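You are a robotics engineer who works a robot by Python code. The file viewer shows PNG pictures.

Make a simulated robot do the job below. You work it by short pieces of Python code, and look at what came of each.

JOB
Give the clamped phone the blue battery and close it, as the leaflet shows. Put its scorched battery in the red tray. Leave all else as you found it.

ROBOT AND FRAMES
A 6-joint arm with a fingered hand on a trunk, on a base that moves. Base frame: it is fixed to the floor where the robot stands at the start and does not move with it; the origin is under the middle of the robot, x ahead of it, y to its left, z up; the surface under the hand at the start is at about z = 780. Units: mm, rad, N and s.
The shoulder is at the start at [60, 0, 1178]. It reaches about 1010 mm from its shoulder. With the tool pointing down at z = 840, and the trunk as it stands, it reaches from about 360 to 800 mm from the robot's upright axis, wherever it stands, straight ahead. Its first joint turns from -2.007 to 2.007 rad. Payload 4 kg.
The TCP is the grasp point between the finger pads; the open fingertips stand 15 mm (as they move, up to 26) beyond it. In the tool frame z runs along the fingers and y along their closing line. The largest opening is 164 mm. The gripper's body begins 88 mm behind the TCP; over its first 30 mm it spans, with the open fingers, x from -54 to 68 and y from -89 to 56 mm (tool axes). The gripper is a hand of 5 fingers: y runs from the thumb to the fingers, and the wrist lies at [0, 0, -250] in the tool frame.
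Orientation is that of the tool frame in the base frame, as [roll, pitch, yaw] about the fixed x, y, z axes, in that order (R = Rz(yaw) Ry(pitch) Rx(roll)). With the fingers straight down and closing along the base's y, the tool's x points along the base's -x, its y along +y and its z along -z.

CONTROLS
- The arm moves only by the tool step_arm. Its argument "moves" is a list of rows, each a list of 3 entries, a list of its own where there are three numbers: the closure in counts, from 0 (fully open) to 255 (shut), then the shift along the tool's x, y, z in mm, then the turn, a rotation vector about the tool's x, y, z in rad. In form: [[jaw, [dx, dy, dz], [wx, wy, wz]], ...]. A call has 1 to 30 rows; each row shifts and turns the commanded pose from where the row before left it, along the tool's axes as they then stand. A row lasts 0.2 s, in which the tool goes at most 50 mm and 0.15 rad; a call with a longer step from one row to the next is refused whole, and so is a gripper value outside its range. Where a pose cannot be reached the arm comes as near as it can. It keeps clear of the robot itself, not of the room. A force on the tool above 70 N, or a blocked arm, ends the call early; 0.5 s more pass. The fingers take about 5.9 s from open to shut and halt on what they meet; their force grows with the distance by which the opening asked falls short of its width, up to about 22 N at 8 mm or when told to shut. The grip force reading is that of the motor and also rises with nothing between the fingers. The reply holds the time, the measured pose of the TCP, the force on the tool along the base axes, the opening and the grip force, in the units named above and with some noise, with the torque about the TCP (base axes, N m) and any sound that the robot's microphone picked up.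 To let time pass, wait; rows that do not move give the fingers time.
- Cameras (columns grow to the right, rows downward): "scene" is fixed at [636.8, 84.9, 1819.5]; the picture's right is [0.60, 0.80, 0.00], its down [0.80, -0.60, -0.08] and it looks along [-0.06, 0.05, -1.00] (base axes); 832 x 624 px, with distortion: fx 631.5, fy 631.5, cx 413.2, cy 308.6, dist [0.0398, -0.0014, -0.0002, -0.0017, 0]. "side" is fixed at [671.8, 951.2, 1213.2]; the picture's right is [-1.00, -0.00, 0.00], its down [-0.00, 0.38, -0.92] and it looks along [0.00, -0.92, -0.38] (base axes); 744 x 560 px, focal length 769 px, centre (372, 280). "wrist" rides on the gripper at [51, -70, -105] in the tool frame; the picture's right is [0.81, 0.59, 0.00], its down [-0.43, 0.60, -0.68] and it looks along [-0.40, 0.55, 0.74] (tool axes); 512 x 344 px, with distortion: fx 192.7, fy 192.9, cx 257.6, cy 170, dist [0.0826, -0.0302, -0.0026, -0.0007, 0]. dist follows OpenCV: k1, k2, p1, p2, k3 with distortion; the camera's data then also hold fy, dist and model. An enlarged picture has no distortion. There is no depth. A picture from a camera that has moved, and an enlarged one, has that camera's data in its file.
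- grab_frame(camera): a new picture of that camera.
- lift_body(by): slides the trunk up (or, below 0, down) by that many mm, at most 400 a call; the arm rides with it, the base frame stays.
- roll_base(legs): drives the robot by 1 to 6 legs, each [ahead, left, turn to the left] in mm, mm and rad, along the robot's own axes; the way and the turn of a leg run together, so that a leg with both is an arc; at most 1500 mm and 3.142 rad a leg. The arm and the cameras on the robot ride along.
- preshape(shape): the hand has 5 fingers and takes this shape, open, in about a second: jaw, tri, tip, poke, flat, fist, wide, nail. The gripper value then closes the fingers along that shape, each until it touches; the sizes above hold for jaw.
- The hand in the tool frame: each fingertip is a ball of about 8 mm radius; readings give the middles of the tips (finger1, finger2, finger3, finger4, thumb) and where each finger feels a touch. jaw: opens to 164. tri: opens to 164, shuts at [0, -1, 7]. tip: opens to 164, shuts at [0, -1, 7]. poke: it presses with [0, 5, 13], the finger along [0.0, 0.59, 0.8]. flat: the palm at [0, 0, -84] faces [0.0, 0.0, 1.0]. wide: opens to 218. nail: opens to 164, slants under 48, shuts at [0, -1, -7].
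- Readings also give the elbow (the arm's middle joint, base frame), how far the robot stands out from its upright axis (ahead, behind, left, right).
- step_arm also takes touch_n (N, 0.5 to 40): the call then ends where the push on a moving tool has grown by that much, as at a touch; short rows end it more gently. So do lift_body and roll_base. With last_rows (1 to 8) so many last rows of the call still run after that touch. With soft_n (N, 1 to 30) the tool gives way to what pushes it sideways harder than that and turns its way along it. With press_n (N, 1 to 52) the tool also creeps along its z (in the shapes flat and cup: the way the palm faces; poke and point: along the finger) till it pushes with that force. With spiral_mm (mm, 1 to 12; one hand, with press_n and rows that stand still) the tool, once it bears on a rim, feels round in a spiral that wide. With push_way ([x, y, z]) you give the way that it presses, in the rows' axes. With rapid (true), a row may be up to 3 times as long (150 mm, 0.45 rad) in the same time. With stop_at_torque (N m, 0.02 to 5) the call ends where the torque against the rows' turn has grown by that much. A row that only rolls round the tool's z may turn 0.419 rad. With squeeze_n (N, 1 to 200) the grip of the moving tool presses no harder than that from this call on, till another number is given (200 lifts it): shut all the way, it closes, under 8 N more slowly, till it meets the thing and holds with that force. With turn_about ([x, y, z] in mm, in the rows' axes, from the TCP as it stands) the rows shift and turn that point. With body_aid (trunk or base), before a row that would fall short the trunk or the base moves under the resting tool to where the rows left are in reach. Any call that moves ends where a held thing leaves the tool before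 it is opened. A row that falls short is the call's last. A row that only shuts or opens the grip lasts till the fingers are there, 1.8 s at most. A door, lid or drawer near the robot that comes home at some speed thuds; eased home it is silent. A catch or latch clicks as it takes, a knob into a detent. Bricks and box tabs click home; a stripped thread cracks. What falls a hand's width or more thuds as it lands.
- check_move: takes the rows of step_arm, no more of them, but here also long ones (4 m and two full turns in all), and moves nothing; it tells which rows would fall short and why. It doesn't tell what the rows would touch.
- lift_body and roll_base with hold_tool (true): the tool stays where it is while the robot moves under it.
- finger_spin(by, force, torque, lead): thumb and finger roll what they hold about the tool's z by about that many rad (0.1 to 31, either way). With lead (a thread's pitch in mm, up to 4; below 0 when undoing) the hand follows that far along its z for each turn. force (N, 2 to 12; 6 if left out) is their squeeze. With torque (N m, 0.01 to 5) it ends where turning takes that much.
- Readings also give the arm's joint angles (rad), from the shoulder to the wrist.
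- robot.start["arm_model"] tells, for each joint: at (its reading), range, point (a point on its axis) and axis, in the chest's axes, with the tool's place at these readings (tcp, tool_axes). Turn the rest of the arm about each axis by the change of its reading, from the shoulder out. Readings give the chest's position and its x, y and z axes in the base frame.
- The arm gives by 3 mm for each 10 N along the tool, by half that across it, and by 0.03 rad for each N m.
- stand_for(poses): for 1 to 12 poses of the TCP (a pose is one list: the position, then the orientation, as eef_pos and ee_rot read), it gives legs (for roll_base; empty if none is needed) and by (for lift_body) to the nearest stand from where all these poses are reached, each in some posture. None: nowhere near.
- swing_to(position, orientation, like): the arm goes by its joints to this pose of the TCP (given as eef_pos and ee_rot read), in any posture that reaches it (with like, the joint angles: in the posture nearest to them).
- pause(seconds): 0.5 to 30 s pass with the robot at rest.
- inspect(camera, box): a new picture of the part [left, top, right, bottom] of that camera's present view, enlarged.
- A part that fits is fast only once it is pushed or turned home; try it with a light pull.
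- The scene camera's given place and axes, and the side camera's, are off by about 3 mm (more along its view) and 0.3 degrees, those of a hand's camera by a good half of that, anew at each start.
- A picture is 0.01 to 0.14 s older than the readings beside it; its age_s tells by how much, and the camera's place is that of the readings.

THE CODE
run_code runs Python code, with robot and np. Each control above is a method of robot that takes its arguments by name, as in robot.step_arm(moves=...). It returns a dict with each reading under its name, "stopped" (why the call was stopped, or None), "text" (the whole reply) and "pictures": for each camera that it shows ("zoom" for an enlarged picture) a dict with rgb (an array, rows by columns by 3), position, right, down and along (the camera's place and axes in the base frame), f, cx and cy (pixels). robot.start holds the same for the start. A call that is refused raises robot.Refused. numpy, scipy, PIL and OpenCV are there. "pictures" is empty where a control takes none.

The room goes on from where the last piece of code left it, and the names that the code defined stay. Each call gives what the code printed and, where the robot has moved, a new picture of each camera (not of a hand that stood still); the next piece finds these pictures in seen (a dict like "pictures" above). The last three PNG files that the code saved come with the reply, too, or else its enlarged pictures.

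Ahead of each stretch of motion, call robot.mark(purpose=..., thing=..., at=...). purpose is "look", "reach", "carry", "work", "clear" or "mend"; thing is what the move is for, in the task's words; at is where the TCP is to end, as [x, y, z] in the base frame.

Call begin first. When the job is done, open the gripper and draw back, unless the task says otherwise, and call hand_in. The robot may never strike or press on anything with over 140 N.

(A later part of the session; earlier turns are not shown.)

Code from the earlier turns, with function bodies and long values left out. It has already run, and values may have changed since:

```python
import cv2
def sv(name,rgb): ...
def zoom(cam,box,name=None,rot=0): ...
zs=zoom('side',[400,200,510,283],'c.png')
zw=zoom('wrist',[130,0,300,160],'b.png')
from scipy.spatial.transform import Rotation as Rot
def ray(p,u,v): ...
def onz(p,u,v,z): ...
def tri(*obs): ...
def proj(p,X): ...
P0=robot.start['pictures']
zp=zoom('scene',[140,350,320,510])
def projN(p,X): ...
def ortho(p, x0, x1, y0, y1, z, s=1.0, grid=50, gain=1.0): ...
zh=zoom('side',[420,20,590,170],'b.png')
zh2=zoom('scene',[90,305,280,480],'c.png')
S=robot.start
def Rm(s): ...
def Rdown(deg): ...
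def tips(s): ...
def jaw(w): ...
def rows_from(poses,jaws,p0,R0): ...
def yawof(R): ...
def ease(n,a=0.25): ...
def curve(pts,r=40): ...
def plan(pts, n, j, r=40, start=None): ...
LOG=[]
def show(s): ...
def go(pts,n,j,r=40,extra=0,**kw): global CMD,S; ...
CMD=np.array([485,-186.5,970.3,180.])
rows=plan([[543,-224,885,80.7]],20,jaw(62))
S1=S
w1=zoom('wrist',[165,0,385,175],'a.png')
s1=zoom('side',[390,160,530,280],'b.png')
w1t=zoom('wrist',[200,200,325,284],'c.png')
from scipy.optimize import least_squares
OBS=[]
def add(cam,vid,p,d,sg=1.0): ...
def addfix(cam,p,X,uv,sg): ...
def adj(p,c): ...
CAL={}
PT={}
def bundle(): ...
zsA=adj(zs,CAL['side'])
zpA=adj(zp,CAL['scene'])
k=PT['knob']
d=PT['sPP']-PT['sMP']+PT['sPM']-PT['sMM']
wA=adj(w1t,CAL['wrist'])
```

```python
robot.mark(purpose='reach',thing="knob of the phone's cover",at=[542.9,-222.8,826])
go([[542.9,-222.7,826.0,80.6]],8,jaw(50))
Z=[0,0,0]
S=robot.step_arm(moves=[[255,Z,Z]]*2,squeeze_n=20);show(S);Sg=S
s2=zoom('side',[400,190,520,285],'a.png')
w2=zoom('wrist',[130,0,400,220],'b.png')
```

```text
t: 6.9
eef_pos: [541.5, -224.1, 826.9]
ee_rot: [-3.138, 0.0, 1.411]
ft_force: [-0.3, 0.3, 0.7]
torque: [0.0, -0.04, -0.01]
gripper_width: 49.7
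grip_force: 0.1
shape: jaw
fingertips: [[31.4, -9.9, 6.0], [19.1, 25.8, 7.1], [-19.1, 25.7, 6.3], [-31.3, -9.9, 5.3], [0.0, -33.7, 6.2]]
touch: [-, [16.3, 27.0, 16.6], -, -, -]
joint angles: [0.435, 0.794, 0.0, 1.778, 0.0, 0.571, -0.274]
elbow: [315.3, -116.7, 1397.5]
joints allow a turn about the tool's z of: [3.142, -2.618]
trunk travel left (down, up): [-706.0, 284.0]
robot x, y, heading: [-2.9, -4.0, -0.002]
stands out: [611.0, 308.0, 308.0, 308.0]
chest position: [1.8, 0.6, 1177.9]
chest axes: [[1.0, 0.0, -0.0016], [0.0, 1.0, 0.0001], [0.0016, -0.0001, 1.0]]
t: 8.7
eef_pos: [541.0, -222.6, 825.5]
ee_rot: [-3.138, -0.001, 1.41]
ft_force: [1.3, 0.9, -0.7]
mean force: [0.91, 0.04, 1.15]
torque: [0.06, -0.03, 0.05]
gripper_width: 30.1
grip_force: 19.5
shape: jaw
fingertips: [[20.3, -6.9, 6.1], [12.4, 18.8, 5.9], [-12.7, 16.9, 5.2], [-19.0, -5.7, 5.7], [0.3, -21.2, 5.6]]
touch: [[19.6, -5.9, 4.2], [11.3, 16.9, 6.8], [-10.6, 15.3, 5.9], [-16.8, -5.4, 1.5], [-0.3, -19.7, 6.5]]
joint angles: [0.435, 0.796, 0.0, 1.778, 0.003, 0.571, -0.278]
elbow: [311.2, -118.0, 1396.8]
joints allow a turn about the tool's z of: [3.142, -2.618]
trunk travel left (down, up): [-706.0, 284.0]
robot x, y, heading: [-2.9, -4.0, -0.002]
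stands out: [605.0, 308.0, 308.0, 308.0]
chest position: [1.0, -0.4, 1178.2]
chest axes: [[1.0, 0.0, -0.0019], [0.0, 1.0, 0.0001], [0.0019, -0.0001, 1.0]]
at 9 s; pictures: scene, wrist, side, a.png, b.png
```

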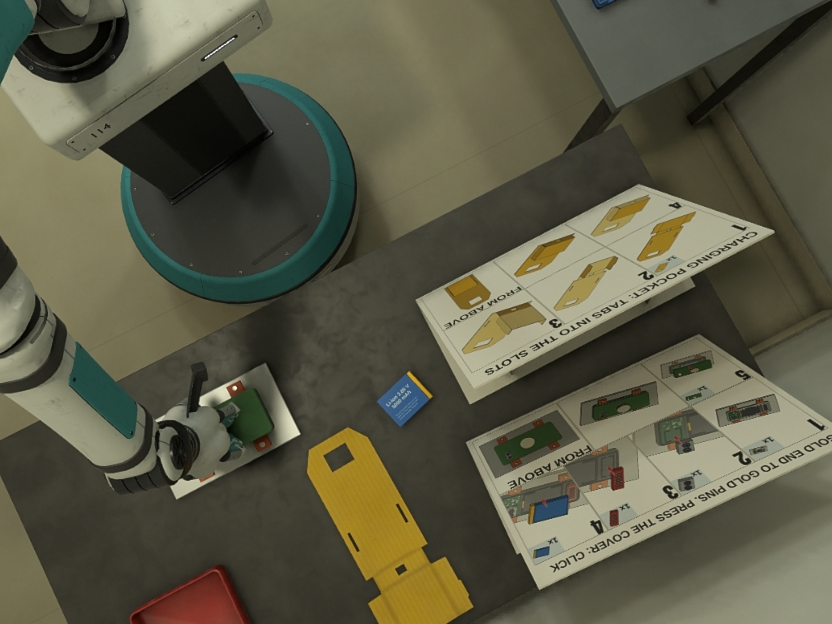

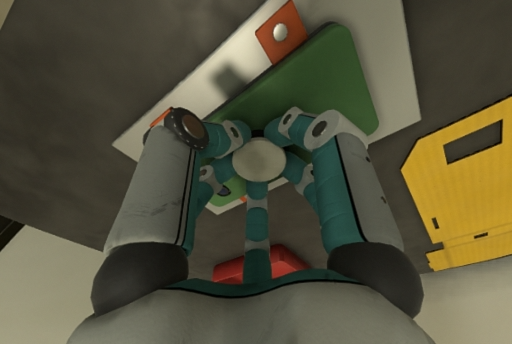

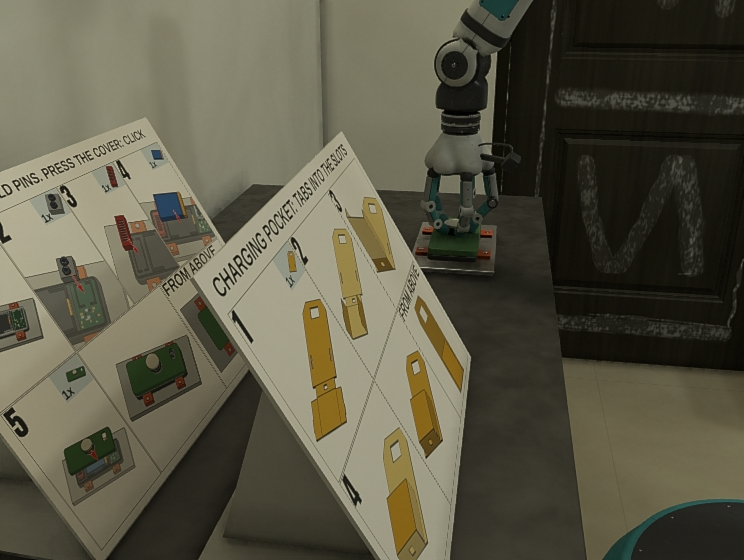

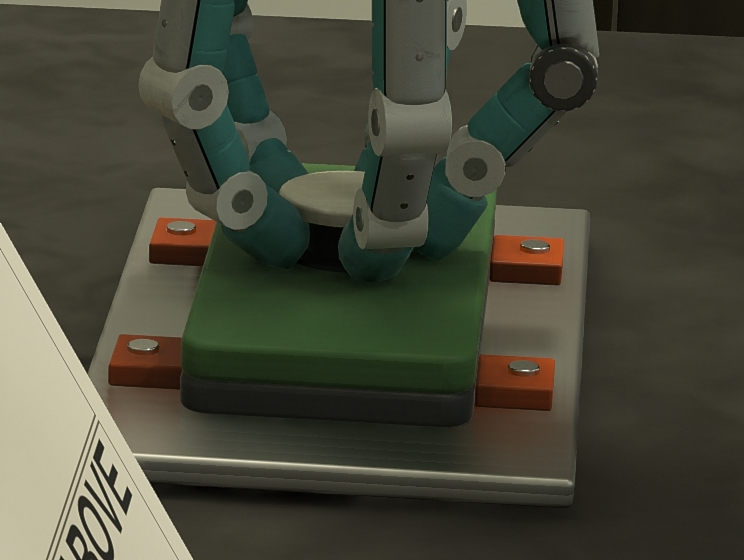

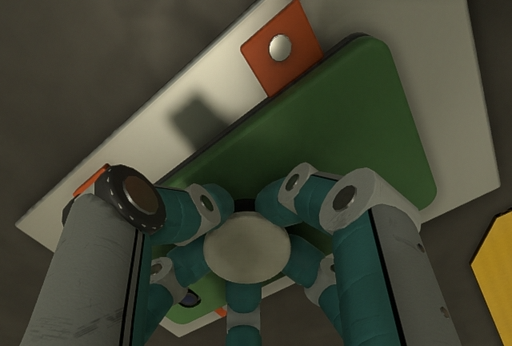

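```python
def avgpic(cam,n=8,box=None):
    ps=[]
    for i in range(n):
        r=robot.grab_frame(camera=cam) if box is None else robot.inspect(camera=cam,box=[int(b) for b in box])
        ps.append(r['pictures'][cam if box is None else 'zoom'])
    p=dict(ps[0]);p['rgb']=np.mean([q['rgb'] for q in ps],0).round().astype(np.uint8)
    for k in ['position','right','down','along']: p[k]=np.mean([q[k] for q in ps],0)
    p['sd']=np.std([q['position'] for q in ps],0);p['keys']=list(r.keys())
    return p
WG=avgpic('wrist',8);print(WG['position'],WG['sd'],WG['keys'])
WGz=avgpic('wrist',4,[230,0,400,140])
SGz=avgpic('side',2,[400,200,510,283])
robot.mark(purpose='work',thing="phone's cover",at=[542.9,-222.7,846])
S=robot.step_arm(moves=[[255,[0,0,-2],Z]]*10);show(S)
CMD[2]+=20
s3=zoom('side',[400,190,520,285],'a.png')
w3=zoom('wrist',[130,0,400,220],'b.png')
```

```text
[ 481.  -161.   930.6] [0. 0. 0.] ['stopped', 'text', 'taken', 'pictures']
t: 11.0
eef_pos: [540.0, -222.7, 845.9]
ee_rot: [-3.139, 0.001, 1.41]
ft_force: [-0.5, 0.0, 0.2]
torque: [-0.02, -0.03, 0.0]
gripper_width: 30.1
grip_force: 19.7
shape: jaw
fingertips: [[20.3, -6.9, 6.1], [12.4, 18.8, 5.9], [-12.7, 16.9, 5.2], [-19.0, -5.7, 5.7], [0.3, -21.2, 5.6]]
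touch: [[19.0, -6.5, 3.9], [12.0, 16.4, 6.8], [-11.2, 15.2, 6.0], [-17.3, -4.6, 3.3], [0.6, -20.9, 7.0]]
joint angles: [0.435, 0.749, 0.0, 1.794, 0.0, 0.6, -0.274]
elbow: [304.2, -114.8, 1411.0]
joints allow a turn about the tool's z of: [3.142, -2.618]
trunk travel left (down, up): [-706.0, 284.0]
robot x, y, heading: [-2.9, -4.0, -0.002]
stands out: [604.0, 308.0, 308.0, 308.0]
chest position: [0.5, -0.4, 1178.3]
chest axes: [[1.0, 0.0, -0.0016], [0.0, 1.0, 0.0001], [0.0016, -0.0001, 1.0]]
heard: pop
at 11 s; pictures: scene, wrist, side, a.png, b.png
```

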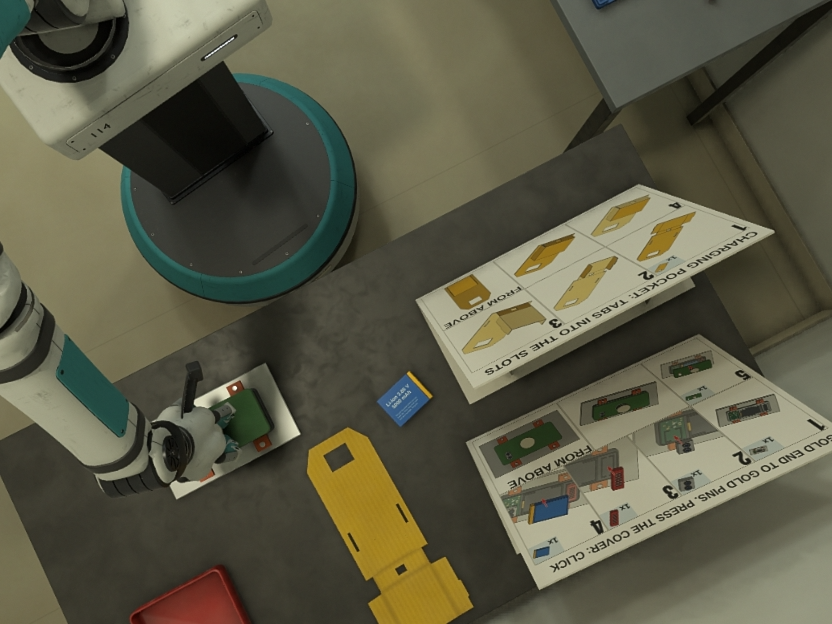

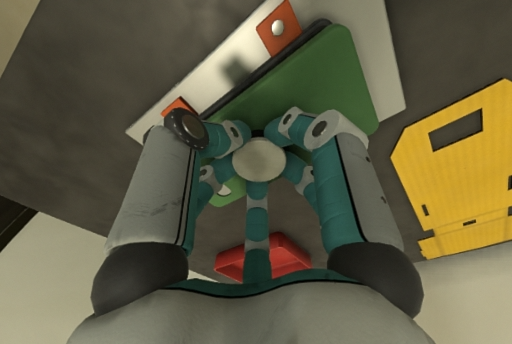

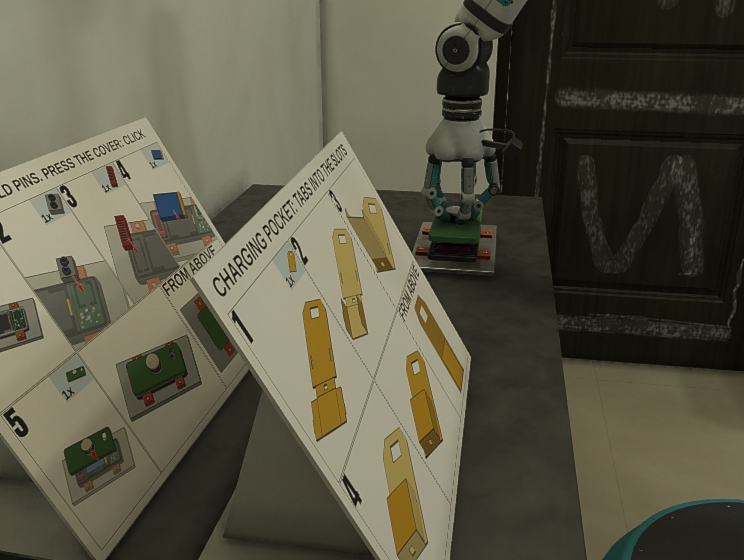

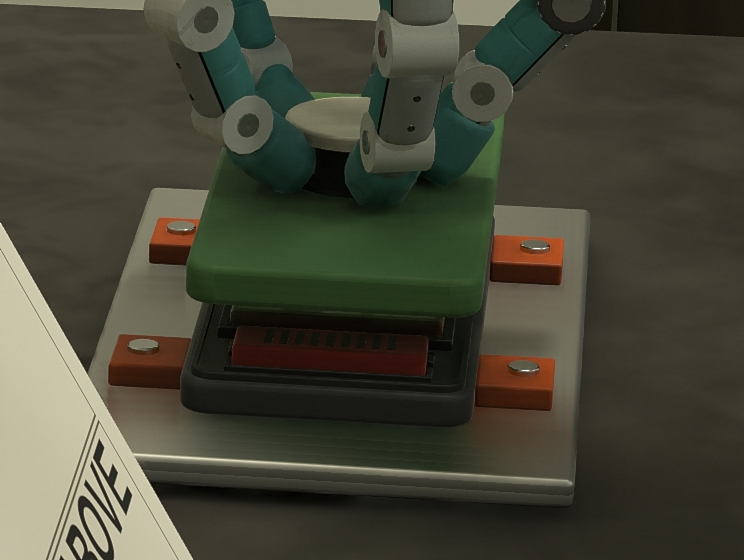

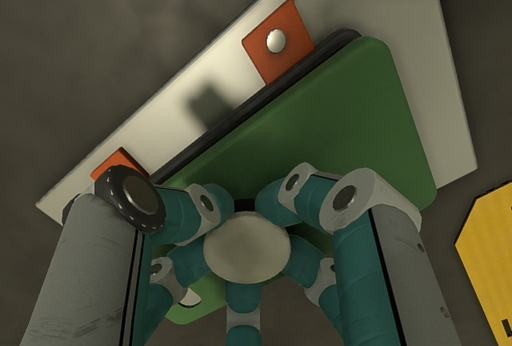

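```python
def plan(pts,n,j,r=40,start=None):
    s0=S if start is None else start
    R0=Rm(s0);y0=yawof(R0);y0+=360*round((CMD[3]-y0)/360)
    st=np.r_[s0['eef_pos'],y0]
    C=curve([st]+list(pts),r)
    d=np.diff(C,axis=0);L=np.r_[0,np.cumsum(np.maximum(np.linalg.norm(d[:,:3],axis=1),np.abs(np.radians(d[:,3]))*333)+1e-9)]
    s=ease(n)*L[-1];Q=np.stack([np.interp(s,L,C[:,k]) for k in range(4)],1)
    js=[j]*n if np.isscalar(j) else j
    return rows_from([(q[:3],Rdown(q[3])) for q in Q],js,st[:3],R0)
WL=avgpic('wrist',4);SL=S
robot.mark(purpose='carry',thing="phone's cover",at=[525,-8,805])
go([[540,-222,862,80.6],[525,-8,862,80.6],[525,-8,813,80.6]],14,255,r=35)
go([[525,-8,801,80.6]],8,255,touch_n=3)
s4=zoom('side',[410,240,570,360],'a.png')
c4=zoom('scene',[150,365,300,478],'b.png')
```

```text
t: 14.9
eef_pos: [525.8, -8.3, 813.3]
ee_rot: [-3.141, -0.004, 1.4]
ft_force: [0.3, -0.1, -2.2]
torque: [0.03, 0.01, -0.01]
gripper_width: 30.0
grip_force: 20.0
shape: jaw
fingertips: [[20.3, -6.9, 6.1], [12.4, 18.8, 5.9], [-12.7, 16.9, 5.2], [-19.3, -6.0, 5.2], [0.3, -21.2, 5.6]]
touch: [[18.4, -6.0, 3.9], [11.2, 17.0, 6.2], [-11.5, 15.3, 6.1], [-16.9, -4.9, 0.9], [-0.7, -20.3, 7.1]]
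joint angles: [0.021, 0.721, 0.0, 1.995, 0.01, 0.422, 0.138]
elbow: [322.4, -2.8, 1415.0]
joints allow a turn about the tool's z of: [2.793, -3.142]
trunk travel left (down, up): [-706.0, 284.0]
robot x, y, heading: [-2.9, -4.0, -0.002]
stands out: [589.0, 308.0, 308.0, 308.0]
chest position: [3.5, 0.9, 1176.8]
chest axes: [[1.0, 0.0, -0.0016], [0.0, 1.0, -0.0008], [0.0016, 0.0008, 1.0]]
STOPPED stopped in row 8: the force on the tool changed by as much as was asked; the commanded pose now lies on the row's line, as far along as the tool got
t: 17.0
eef_pos: [527.2, -8.9, 804.9]
ee_rot: [3.136, 0.0, 1.411]
ft_force: [0.5, -0.5, 0.3]
torque: [0.1, -0.01, -0.04]
gripper_width: 30.3
grip_force: 19.8
shape: jaw
fingertips: [[20.3, -6.9, 6.1], [12.4, 18.8, 5.9], [-12.7, 16.9, 5.2], [-19.3, -6.0, 5.2], [0.3, -21.2, 5.6]]
touch: [[18.5, -6.3, 3.7], [11.8, 16.9, 7.1], [-10.8, 15.5, 6.1], [-17.5, -4.5, 0.7], [0.0, -20.1, 6.6]]
joint angles: [0.019, 0.74, 0.0, 1.99, 0.002, 0.403, 0.14]
elbow: [324.1, -7.3, 1411.7]
joints allow a turn about the tool's z of: [2.793, -3.142]
trunk travel left (down, up): [-706.0, 284.0]
robot x, y, heading: [-2.9, -4.0, -0.002]
stands out: [590.0, 308.0, 308.0, 308.0]
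chest position: [3.5, 0.9, 1176.8]
chest axes: [[1.0, 0.0, -0.0016], [0.0, 1.0, -0.0008], [0.0016, 0.0008, 1.0]]
stopped in row 8: the force on the tool changed by as much as was asked; the commanded pose now lies on the row's line, as far along as the tool got
at 17 s; pictures: scene, wrist, side, a.png, b.png
```

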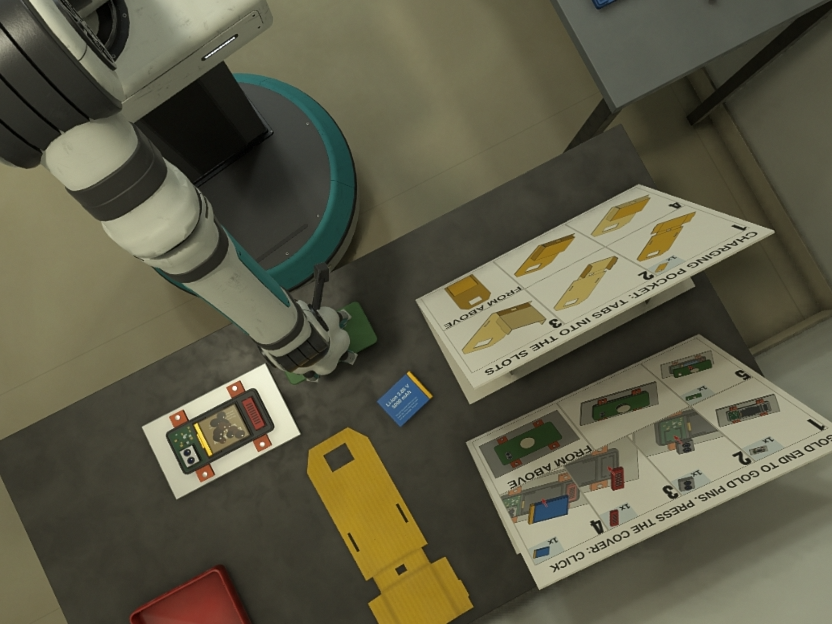

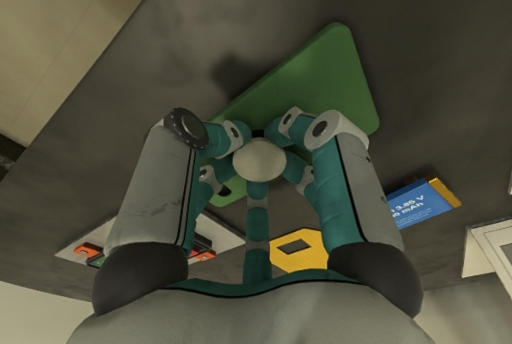

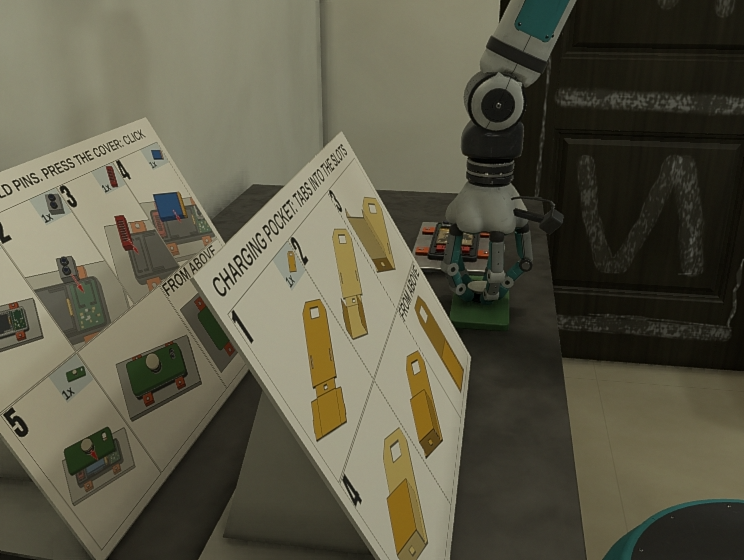

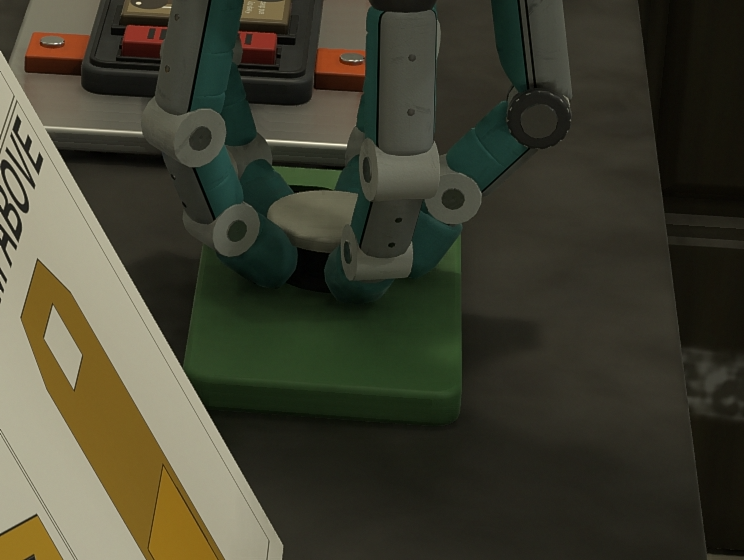

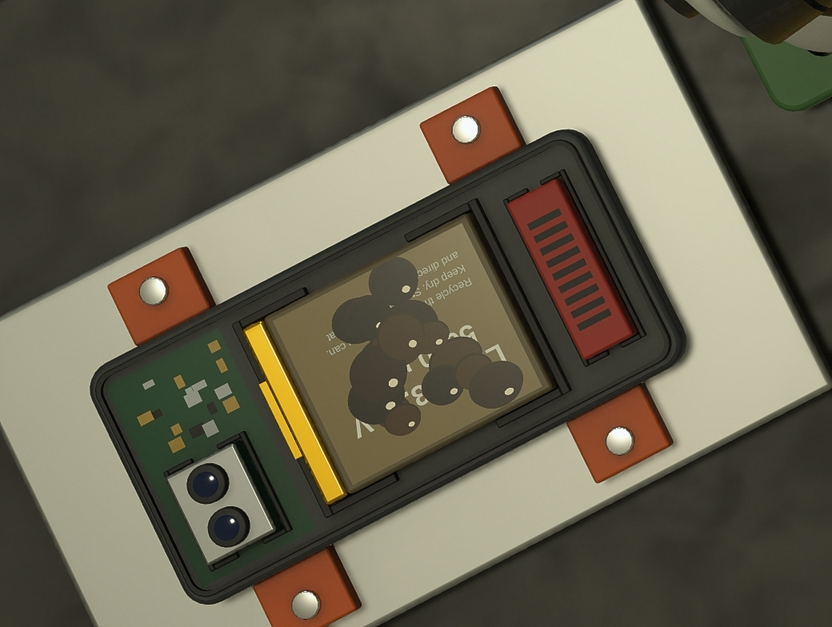

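```python
Srest=S;WR=avgpic('wrist',4)
s5=avgpic('side',6,[405,210,495,278]);sv('a.png',cv2.resize(np.clip(s5['rgb']*1.8,0,255).astype(np.uint8),None,fx=1.6,fy=1.6,interpolation=cv2.INTER_CUBIC))
c5=avgpic('scene',6,[155,378,290,480])
add('scene',None,c4,dict(sMM=(152.5,291),sMP=(466,129),sPP=(620,440),sPM=(306,605)),1.0)
add('wrist',2,w2,dict(knob=(248,247),sMP=(280,48)),1.0)
add('wrist',2,w2,dict(pMM=(15,227),pPP=(499,187),pPM=(180,337)),2.0)
sol=bundle()
PC=np.array([543.0,-222.75]);PA=np.radians(80.6)
eL=np.array([np.cos(PA),np.sin(PA),0]);eW=np.array([np.sin(PA),-np.cos(PA),0])
def ph(l,w,z): return np.r_[PC,0]+l*eL+w*eW+[0,0,z]
def toph(X): d=np.array(X)-np.r_[PC,0];return np.array([d@eL,d@eW,d[2]])
def orthoP(p,z,l0=-90,l1=90,w0=-62,w1=62,s=6,grid=10,gain=1.5,f=None):
    f=f or ph
    ls=np.arange(l0,l1,1/s);ws=np.arange(w0,w1,1/s);L,W=np.meshgrid(ls,ws)
    o=f(0,0,z);X=o+L[...,None]*(f(1,0,z)-o)+W[...,None]*(f(0,1,z)-o)
    uv=projN(p,X).reshape(*L.shape,2).astype(np.float32)
    im=cv2.remap(np.asarray(p['rgb']).astype(np.uint8),uv[...,0],uv[...,1],cv2.INTER_CUBIC)
    im=np.clip(im*float(gain),0,255).astype(np.uint8)
    if grid:
        ov=im.copy()
        for l in np.arange(np.ceil(l0/grid)*grid,l1,grid):
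            c=int(round((l-l0)*s));cv2.line(ov,(c,0),(c,im.shape[0]),(0,255,255),1)
            for I in (im,ov): cv2.putText(I,str(int(l)),(c,10),0,0.35,(255,0,255),1)
        for w in np.arange(np.ceil(w0/grid)*grid,w1,grid):
            r=int(round((w-w0)*s));cv2.line(ov,(0,r),(im.shape[1],r),(0,255,255),1)
            for I in (im,ov): cv2.putText(I,str(int(w)),(0,r),0,0.35,(255,0,255),1)
        im=cv2.addWeighted(im,0.8,ov,0.2,0)
    return im
sv('b.png',orthoP(adj(c5,CAL['scene']),806))
wb=avgpic('wrist',4,[375,165,475,232]);sv('c.png',cv2.resize(wb['rgb'],None,fx=2,fy=2,interpolation=cv2.INTER_CUBIC))
```

```text
cost 22.20141504132145 46
scene [ 0.95 -1.72 -0.7 ] [ 0.15  0.21 -0.03]
side [-0.78  0.76  2.9 ] [0.   0.02 0.08]
wrist [ 0.04  0.47 -2.56] [0.14 0.09 0.01]
knob [ 543.04 -222.13  826.43] [0.42 0.54 0.69]
pMM [ 461.6  -321.27  790.23] [0.76 1.77 0.83]
pMP [ 497.46 -104.05  790.23] [0.62 0.85 0.82]
pPM [ 588.59 -340.15  790.24] [0.71 1.05 0.82]
pPP [ 624.69 -125.47  790.25] [0.79 0.72 0.83]
sMM [ 485.82 -263.61  798.47] [0.43 0.55 0.67]
sMP [ 502.11 -164.73  798.5 ] [0.41 0.5  0.67]
sPM [ 584.43 -279.64  798.48] [0.47 0.63 0.67]
sPP [ 600.62 -180.97  798.49] [0.47 0.58 0.67]
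at 17 s; pictures: a.png, b.png, c.png
```

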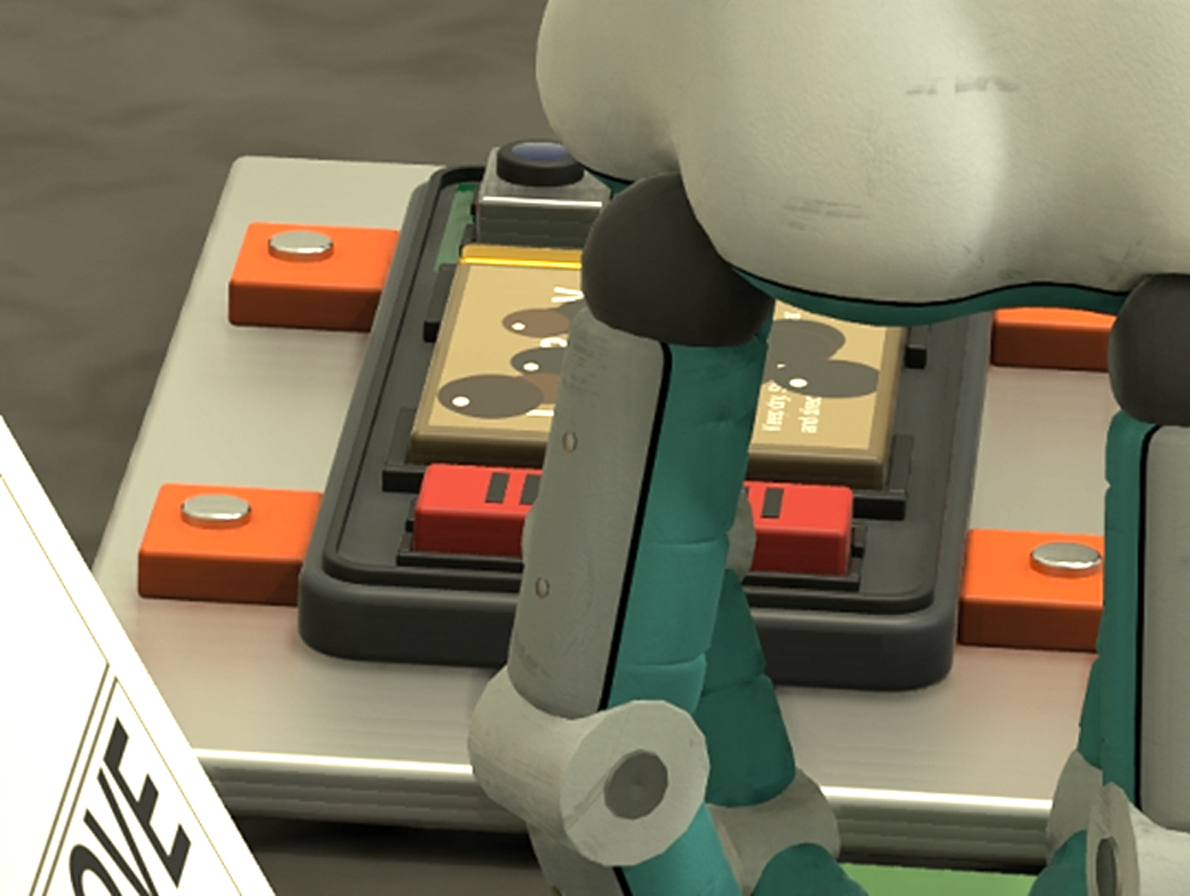

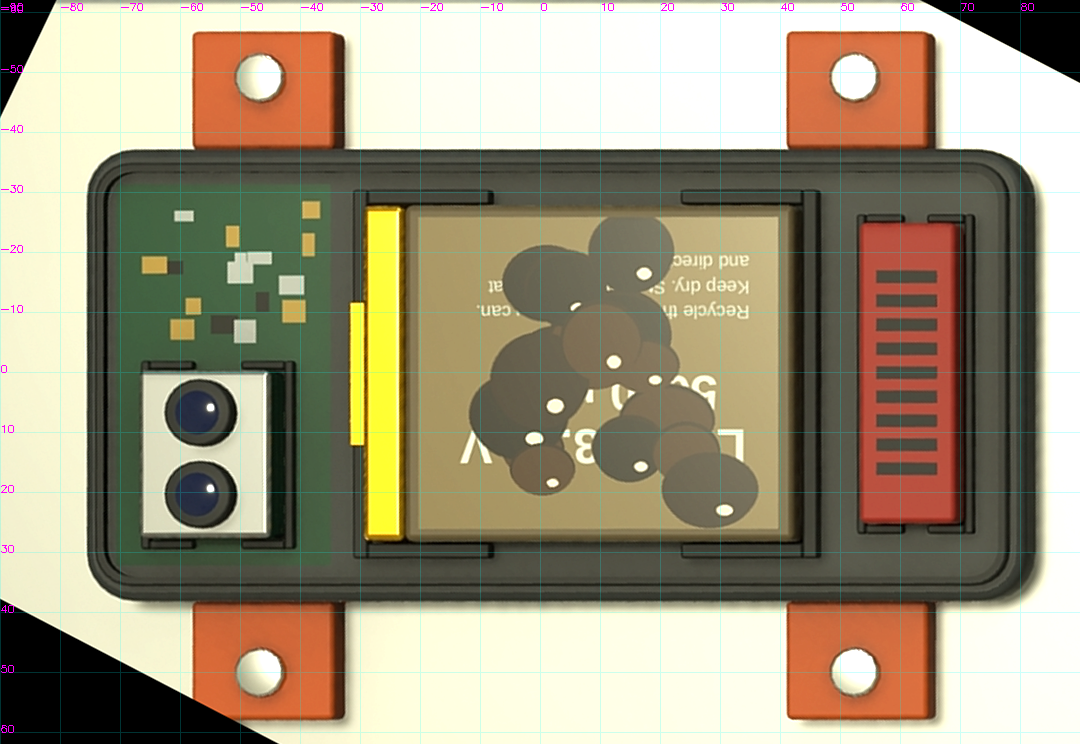

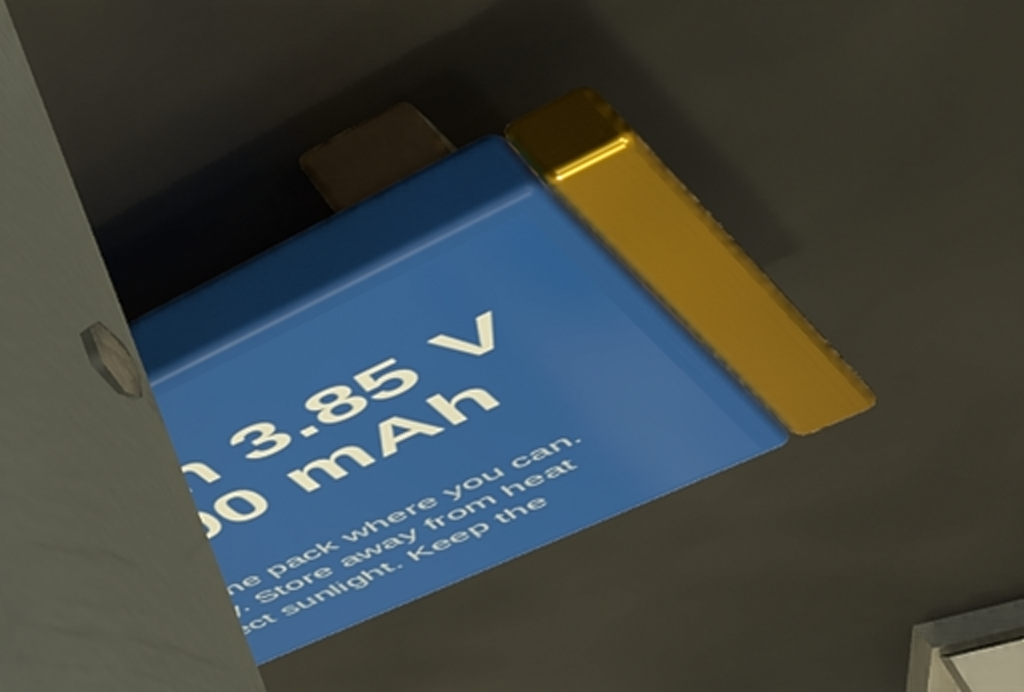

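```python
robot.mark(purpose='clear',thing="phone's cover",at=[529,-40,870])
S=robot.step_arm(moves=[[jaw(50),Z,Z]]);print(S['gripper_width'],S['eef_pos'],S['ft_force'])
p=S['eef_pos']
go([[p[0],p[1],850,80.6],[531,-60,872,80.6]],6,jaw(75),r=20)
tgt=ph(7.0,4.0,842)
robot.mark(purpose='reach',thing="scorched battery",at=[float(tgt[0]),float(tgt[1]),816])
S=robot.preshape(shape='tri');show(S)
```

```text
49.1 [526.7, -8.7, 804.7] [0.6, 0.4, 0.4]
t: 20.5
eef_pos: [530.9, -59.9, 872.3]
ee_rot: [-3.138, -0.001, 1.413]
ft_force: [-0.2, 0.5, 0.4]
torque: [0.01, -0.01, -0.01]
gripper_width: 75.3
grip_force: 0.1
shape: jaw
fingertips: [[43.2, -13.8, 7.1], [26.9, 37.1, 6.8], [-26.8, 37.0, 7.5], [-42.7, -14.0, 7.1], [-0.3, -45.5, 5.7]]
joint angles: [0.127, 0.595, 0.0, 1.997, 0.005, 0.55, 0.026]
elbow: [287.4, -30.4, 1446.8]
joints allow a turn about the tool's z of: [2.967, -2.967]
trunk travel left (down, up): [-706.0, 284.0]
robot x, y, heading: [-2.9, -4.0, -0.002]
stands out: [608.0, 308.0, 308.0, 308.0]
chest position: [3.4, 0.7, 1176.8]
chest axes: [[1.0, 0.0001, -0.0015], [-0.0001, 1.0, -0.0006], [0.0015, 0.0006, 1.0]]
t: 21.4
eef_pos: [530.8, -59.5, 872.1]
ee_rot: [-3.137, 0.0, 1.41]
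ft_force: [-0.2, -0.4, 0.2]
torque: [0.0, -0.04, -0.01]
gripper_width: 156.9
grip_force: 0.1
shape: tri
fingertips: [[105.7, -35.6, -4.9], [51.7, 71.3, 7.4], [-51.2, 71.0, 7.3], [-107.1, -35.2, -6.5], [0.2, -89.1, 7.4]]
joint angles: [0.126, 0.595, 0.0, 1.998, 0.003, 0.55, 0.03]
elbow: [287.4, -30.4, 1446.8]
trunk travel left (down, up): [-706.0, 284.0]
robot x, y, heading: [-2.9, -4.0, -0.002]
stands out: [622.0, 308.0, 308.0, 308.0]
chest position: [3.4, 0.7, 1176.8]
chest axes: [[1.0, 0.0, -0.0015], [0.0, 1.0, -0.0006], [0.0015, 0.0006, 1.0]]
at 21 s; pictures: scene, wrist, side
```

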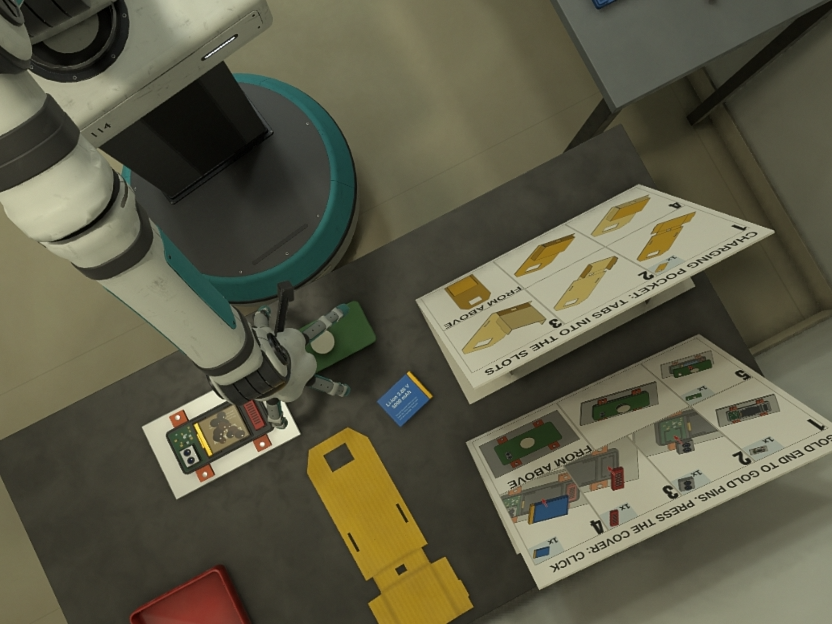

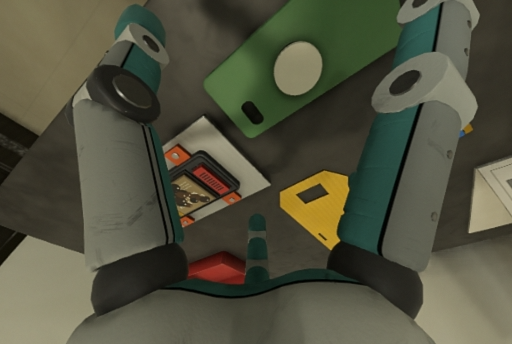

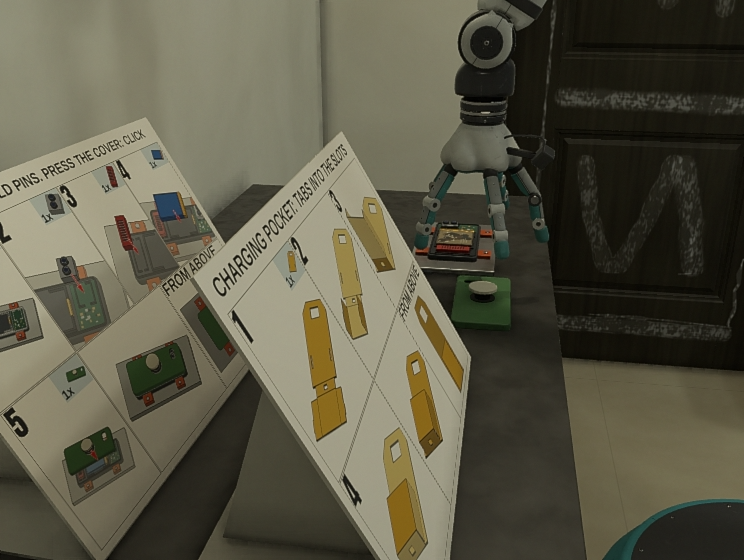

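```python
s6=avgpic('side',6,[410,205,500,273]);sv('a.png',cv2.resize(np.clip(s6['rgb']*1.8,0,255).astype(np.uint8),None,fx=1.6,fy=1.6,interpolation=cv2.INTER_CUBIC))
W6=avgpic('wrist',3);S6=S
go([[tgt[0],tgt[1],868,80.6],[tgt[0],tgt[1],835,80.6]],17,jaw(68),r=30)
w7=avgpic('wrist',4,[165,30,385,220]);sv('b.png',cv2.resize(w7['rgb'],None,fx=2,fy=2,interpolation=cv2.INTER_CUBIC))
s7=avgpic('side',4,[400,195,510,278]);sv('c.png',np.clip(s7['rgb']*1.6,0,255));S7=S
print([toph(t) for t in tips(S)])
```

```text
t: 25.7
eef_pos: [547.3, -215.2, 835.3]
ee_rot: [3.141, 0.001, 1.404]
ft_force: [0.5, -0.3, -0.6]
torque: [0.01, 0.02, -0.02]
gripper_width: 68.6
grip_force: 0.1
shape: tri
fingertips: [[113.0, -36.9, -10.9], [25.2, 33.8, 7.8], [-24.3, 34.0, 7.3], [-113.1, -36.3, -11.4], [-0.8, -43.0, 6.0]]
joint angles: [0.417, 0.778, 0.0, 1.777, -0.003, 0.585, -0.248]
elbow: [310.4, -110.6, 1399.9]
joints allow a turn about the tool's z of: [3.142, -2.618]
trunk travel left (down, up): [-706.0, 284.0]
robot x, y, heading: [-2.9, -4.0, -0.002]
stands out: [623.0, 308.0, 308.0, 335.0]
chest position: [1.1, -0.7, 1176.9]
chest axes: [[1.0, 0.0, -0.0017], [0.0, 1.0, 0.0001], [0.0017, -0.0001, 1.0]]
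[array([121.26, -33.59, 846.07]), array([ 33.25,  36.88, 827.49]), array([-16.25,  36.95, 828.04]), array([-104.84,  -33.61,  846.79]), array([  7.46, -39.99, 829.28])]
at 26 s; pictures: scene, wrist, side, a.png, b.png, c.png
```

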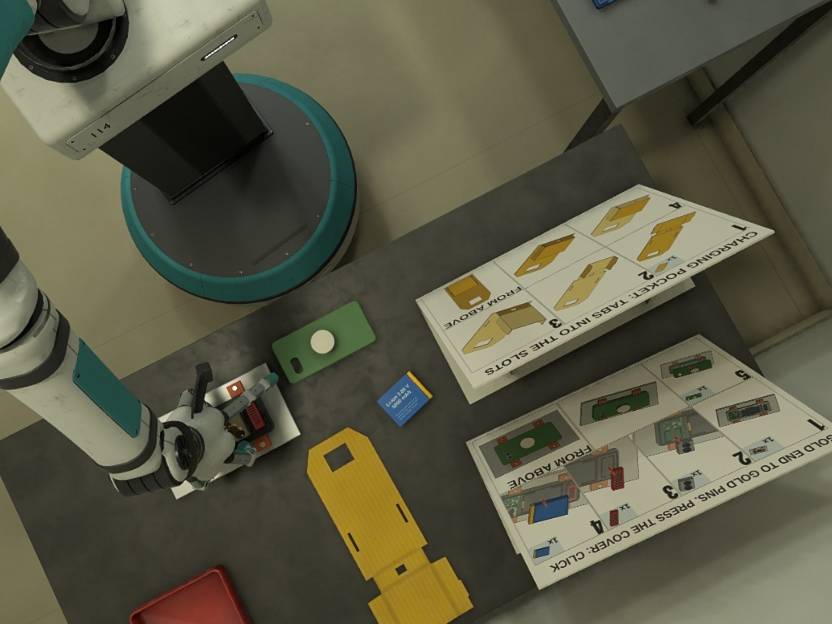

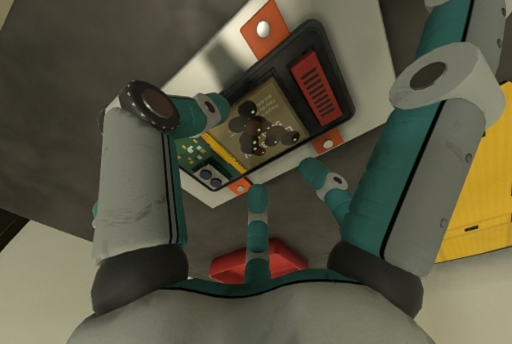

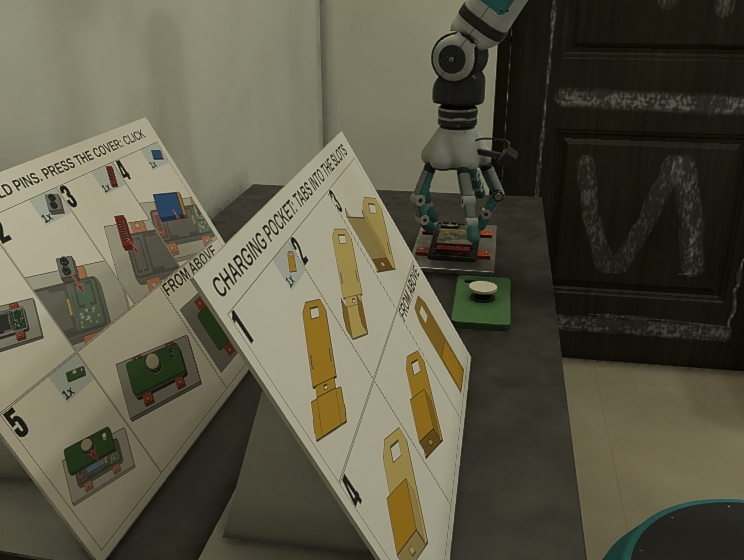

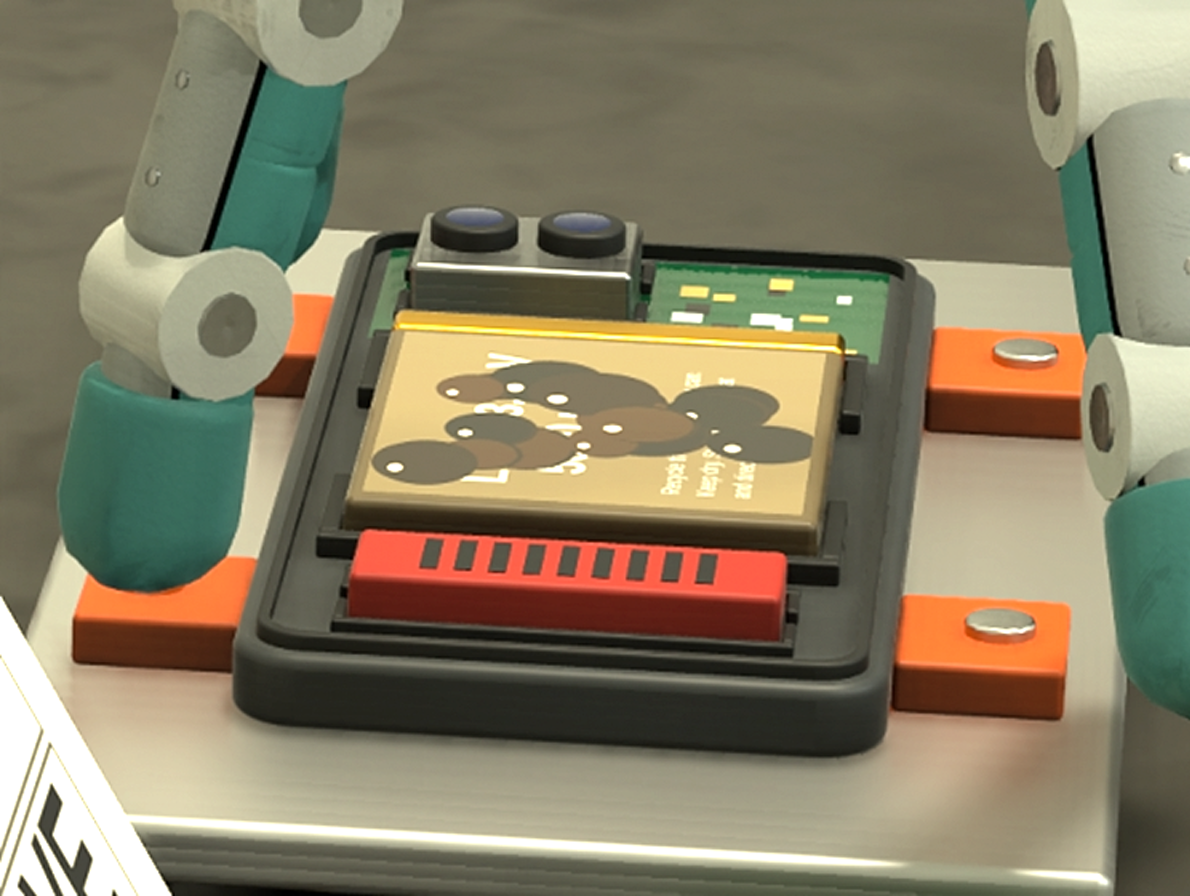

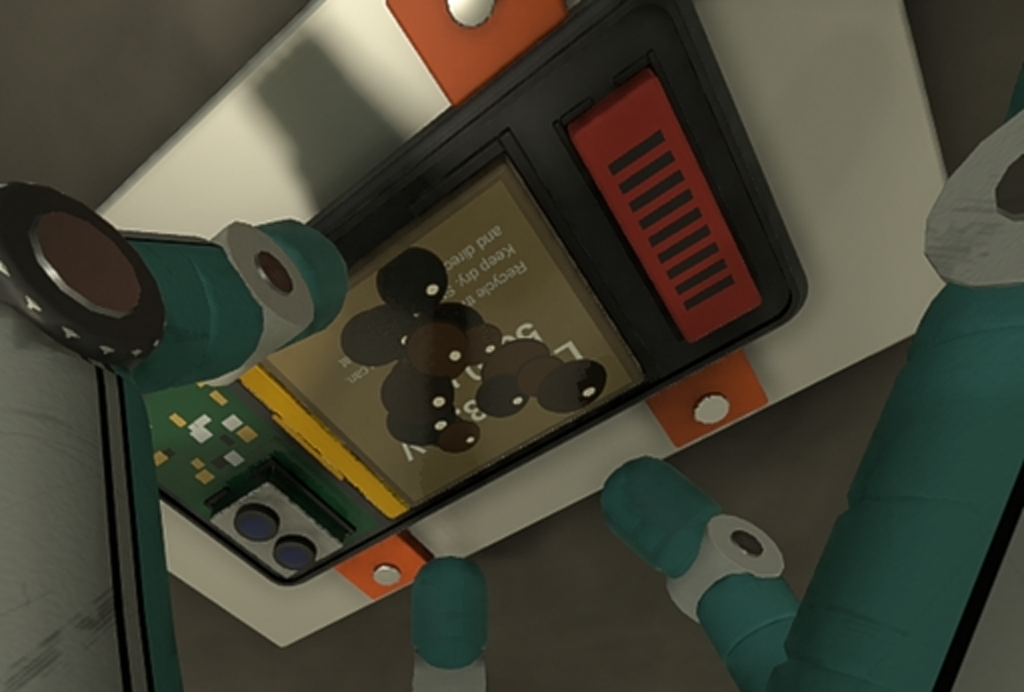

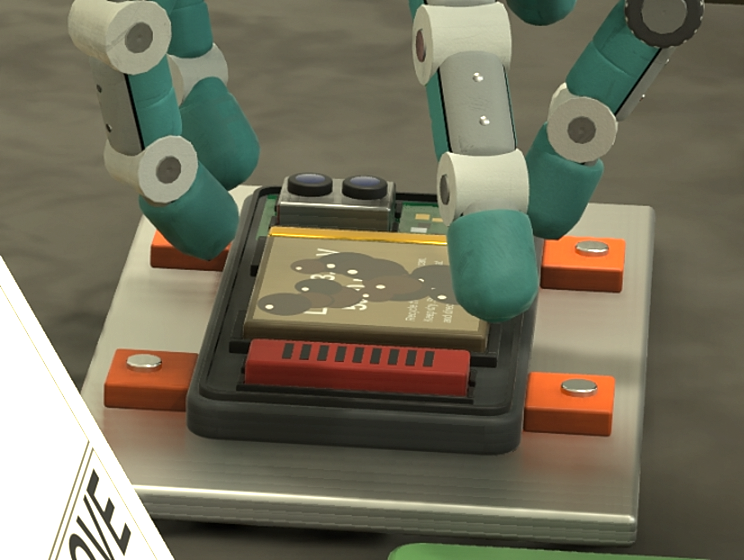

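```python
def dn(d,s): return {k:((u+0.5)/s-0.5,(v+0.5)/s-0.5) for k,(u,v) in d.items()}
add('scene',None,c4,dict(d1=(509,391),d2=(454,391),d3=(411,418),d4=(406,289),d5=(413,343),d6=(393,382)),1.0)
add('wrist',7,w7,dn(dict(d1=(588,392),d2=(518,401),d3=(470,439),d4=(432,290),d5=(455,356),d6=(439,402),sPP=(711,409),sPM=(387,575)),2),0.7)
add('side',None,s6,dn(dict(d1=(395,467),d2=(465,433),d3=(452,392),d4=(732,449),d5=(612,429),d6=(556,399),sMP=(1000,622),sMM=(1025,350)),1.6),1.0)
sol=bundle()
print({k:v for k,v in CAL['V'].items()})
PC=np.mean([PT[n] for n in ['sPP','sPM','sMP','sMM']],0)[:2];print(PC)
s6A=adj(s6,CAL['side']);c4A=adj(c4,CAL['scene'])
def t2(a,b): X,e=tri((c4A,*a),(s6A,(b[0]+.5)/1.6-.5,(b[1]+.5)/1.6-.5));return toph(X),e
print('wall corner',t2((567,389),(317,537)),t2((474,198),(838,563)))
print('speaker',t2((587,361),(350,577)))
w7A=adj(w7,CAL['wrist']+CAL['V'][7])
zt=np.mean([PT['d%d'%i][2] for i in range(1,7)])
sv('a.png',orthoP(w7A,zt-0.3,-45,60,-45,45,9,5,1.8))
sv('b.png',orthoP(adj(c5,CAL['scene']),zt-0.3,-45,60,-45,45,9,5,1.5))
print([toph(t) for t in tips(S)]);print(projN(adj(s7,CAL['side']),tips(S)));print(projN(adj(w7,CAL['wrist']),tips(S))*2)
```

```text
cost 32.92133987826899 68
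scene [ 1.07 -1.74 -1.21] [ 0.16  0.2  -0.04]
side [-1.    1.04  3.99] [0.02 0.04 0.06]
wrist [ 0.07  0.21 -2.62] [0.13 0.09 0.  ]
d1 [ 570.6  -196.15  806.51] [0.4  0.54 0.65]
d2 [ 561.23 -208.61  806.49] [0.4  0.55 0.66]
d3 [ 561.09 -223.03  806.74] [0.4  0.56 0.67]
d4 [ 529.59 -202.94  806.41] [0.38 0.54 0.66]
d5 [ 543.28 -210.25  806.42] [0.39 0.55 0.66]
d6 [ 548.97 -221.11  806.49] [0.39 0.56 0.67]
knob [ 542.96 -222.23  826.45] [0.41 0.53 0.68]
pMM [ 461.51 -321.37  790.29] [0.75 1.76 0.82]
pMP [ 497.41 -104.18  790.29] [0.61 0.83 0.82]
pPM [ 588.51 -340.33  790.3 ] [0.7  1.03 0.82]
pPP [ 624.6  -125.55  790.3 ] [0.77 0.69 0.82]
sMM [ 485.71 -263.75  798.39] [0.4  0.53 0.65]
sMP [ 502.01 -164.83  798.44] [0.38 0.48 0.64]
sPM [ 584.36 -279.86  798.41] [0.45 0.6  0.65]
sPP [ 600.54 -181.13  798.42] [0.45 0.53 0.65]
{0: array([ 0.11, -0.11,  0.09,  0.  ,  0.  ,  0.  ]), 1: array([ 0.2 , -0.28, -0.26,  0.  ,  0.  , -0.  ]), 2: array([-0.53,  0.7 ,  0.15, -0.  , -0.  , -0.  ]), 7: array([ 0.23, -0.29, -0.07,  0.  ,  0.  ,  0.  ])}
[ 543.16 -222.39]
wall corner (array([ 44.09,  30.32, 802.07]), [0.31, 0.31]) (array([ 44.5 , -30.79, 802.61]), [0.05, 0.05])
speaker (array([ 52.16,  25.72, 800.21]), [0.2, 0.2])
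[array([120.88, -33.68, 846.07]), array([ 32.87,  36.79, 827.49]), array([-16.63,  36.85, 828.04]), array([-105.22,  -33.7 ,  846.79]), array([  7.08, -40.09, 829.28])]
[[503.4  285.57]
 [210.68 221.26]
 [230.42 154.43]
 [544.33  -8.42]
 [549.47 196.65]]
[[1255.   -311.54]
 [ 646.31  485.94]
 [ 453.99  581.  ]
 [ -80.01  632.03]
 [ 294.99  275.3 ]]
at 26 s; pictures: a.png, b.png
```

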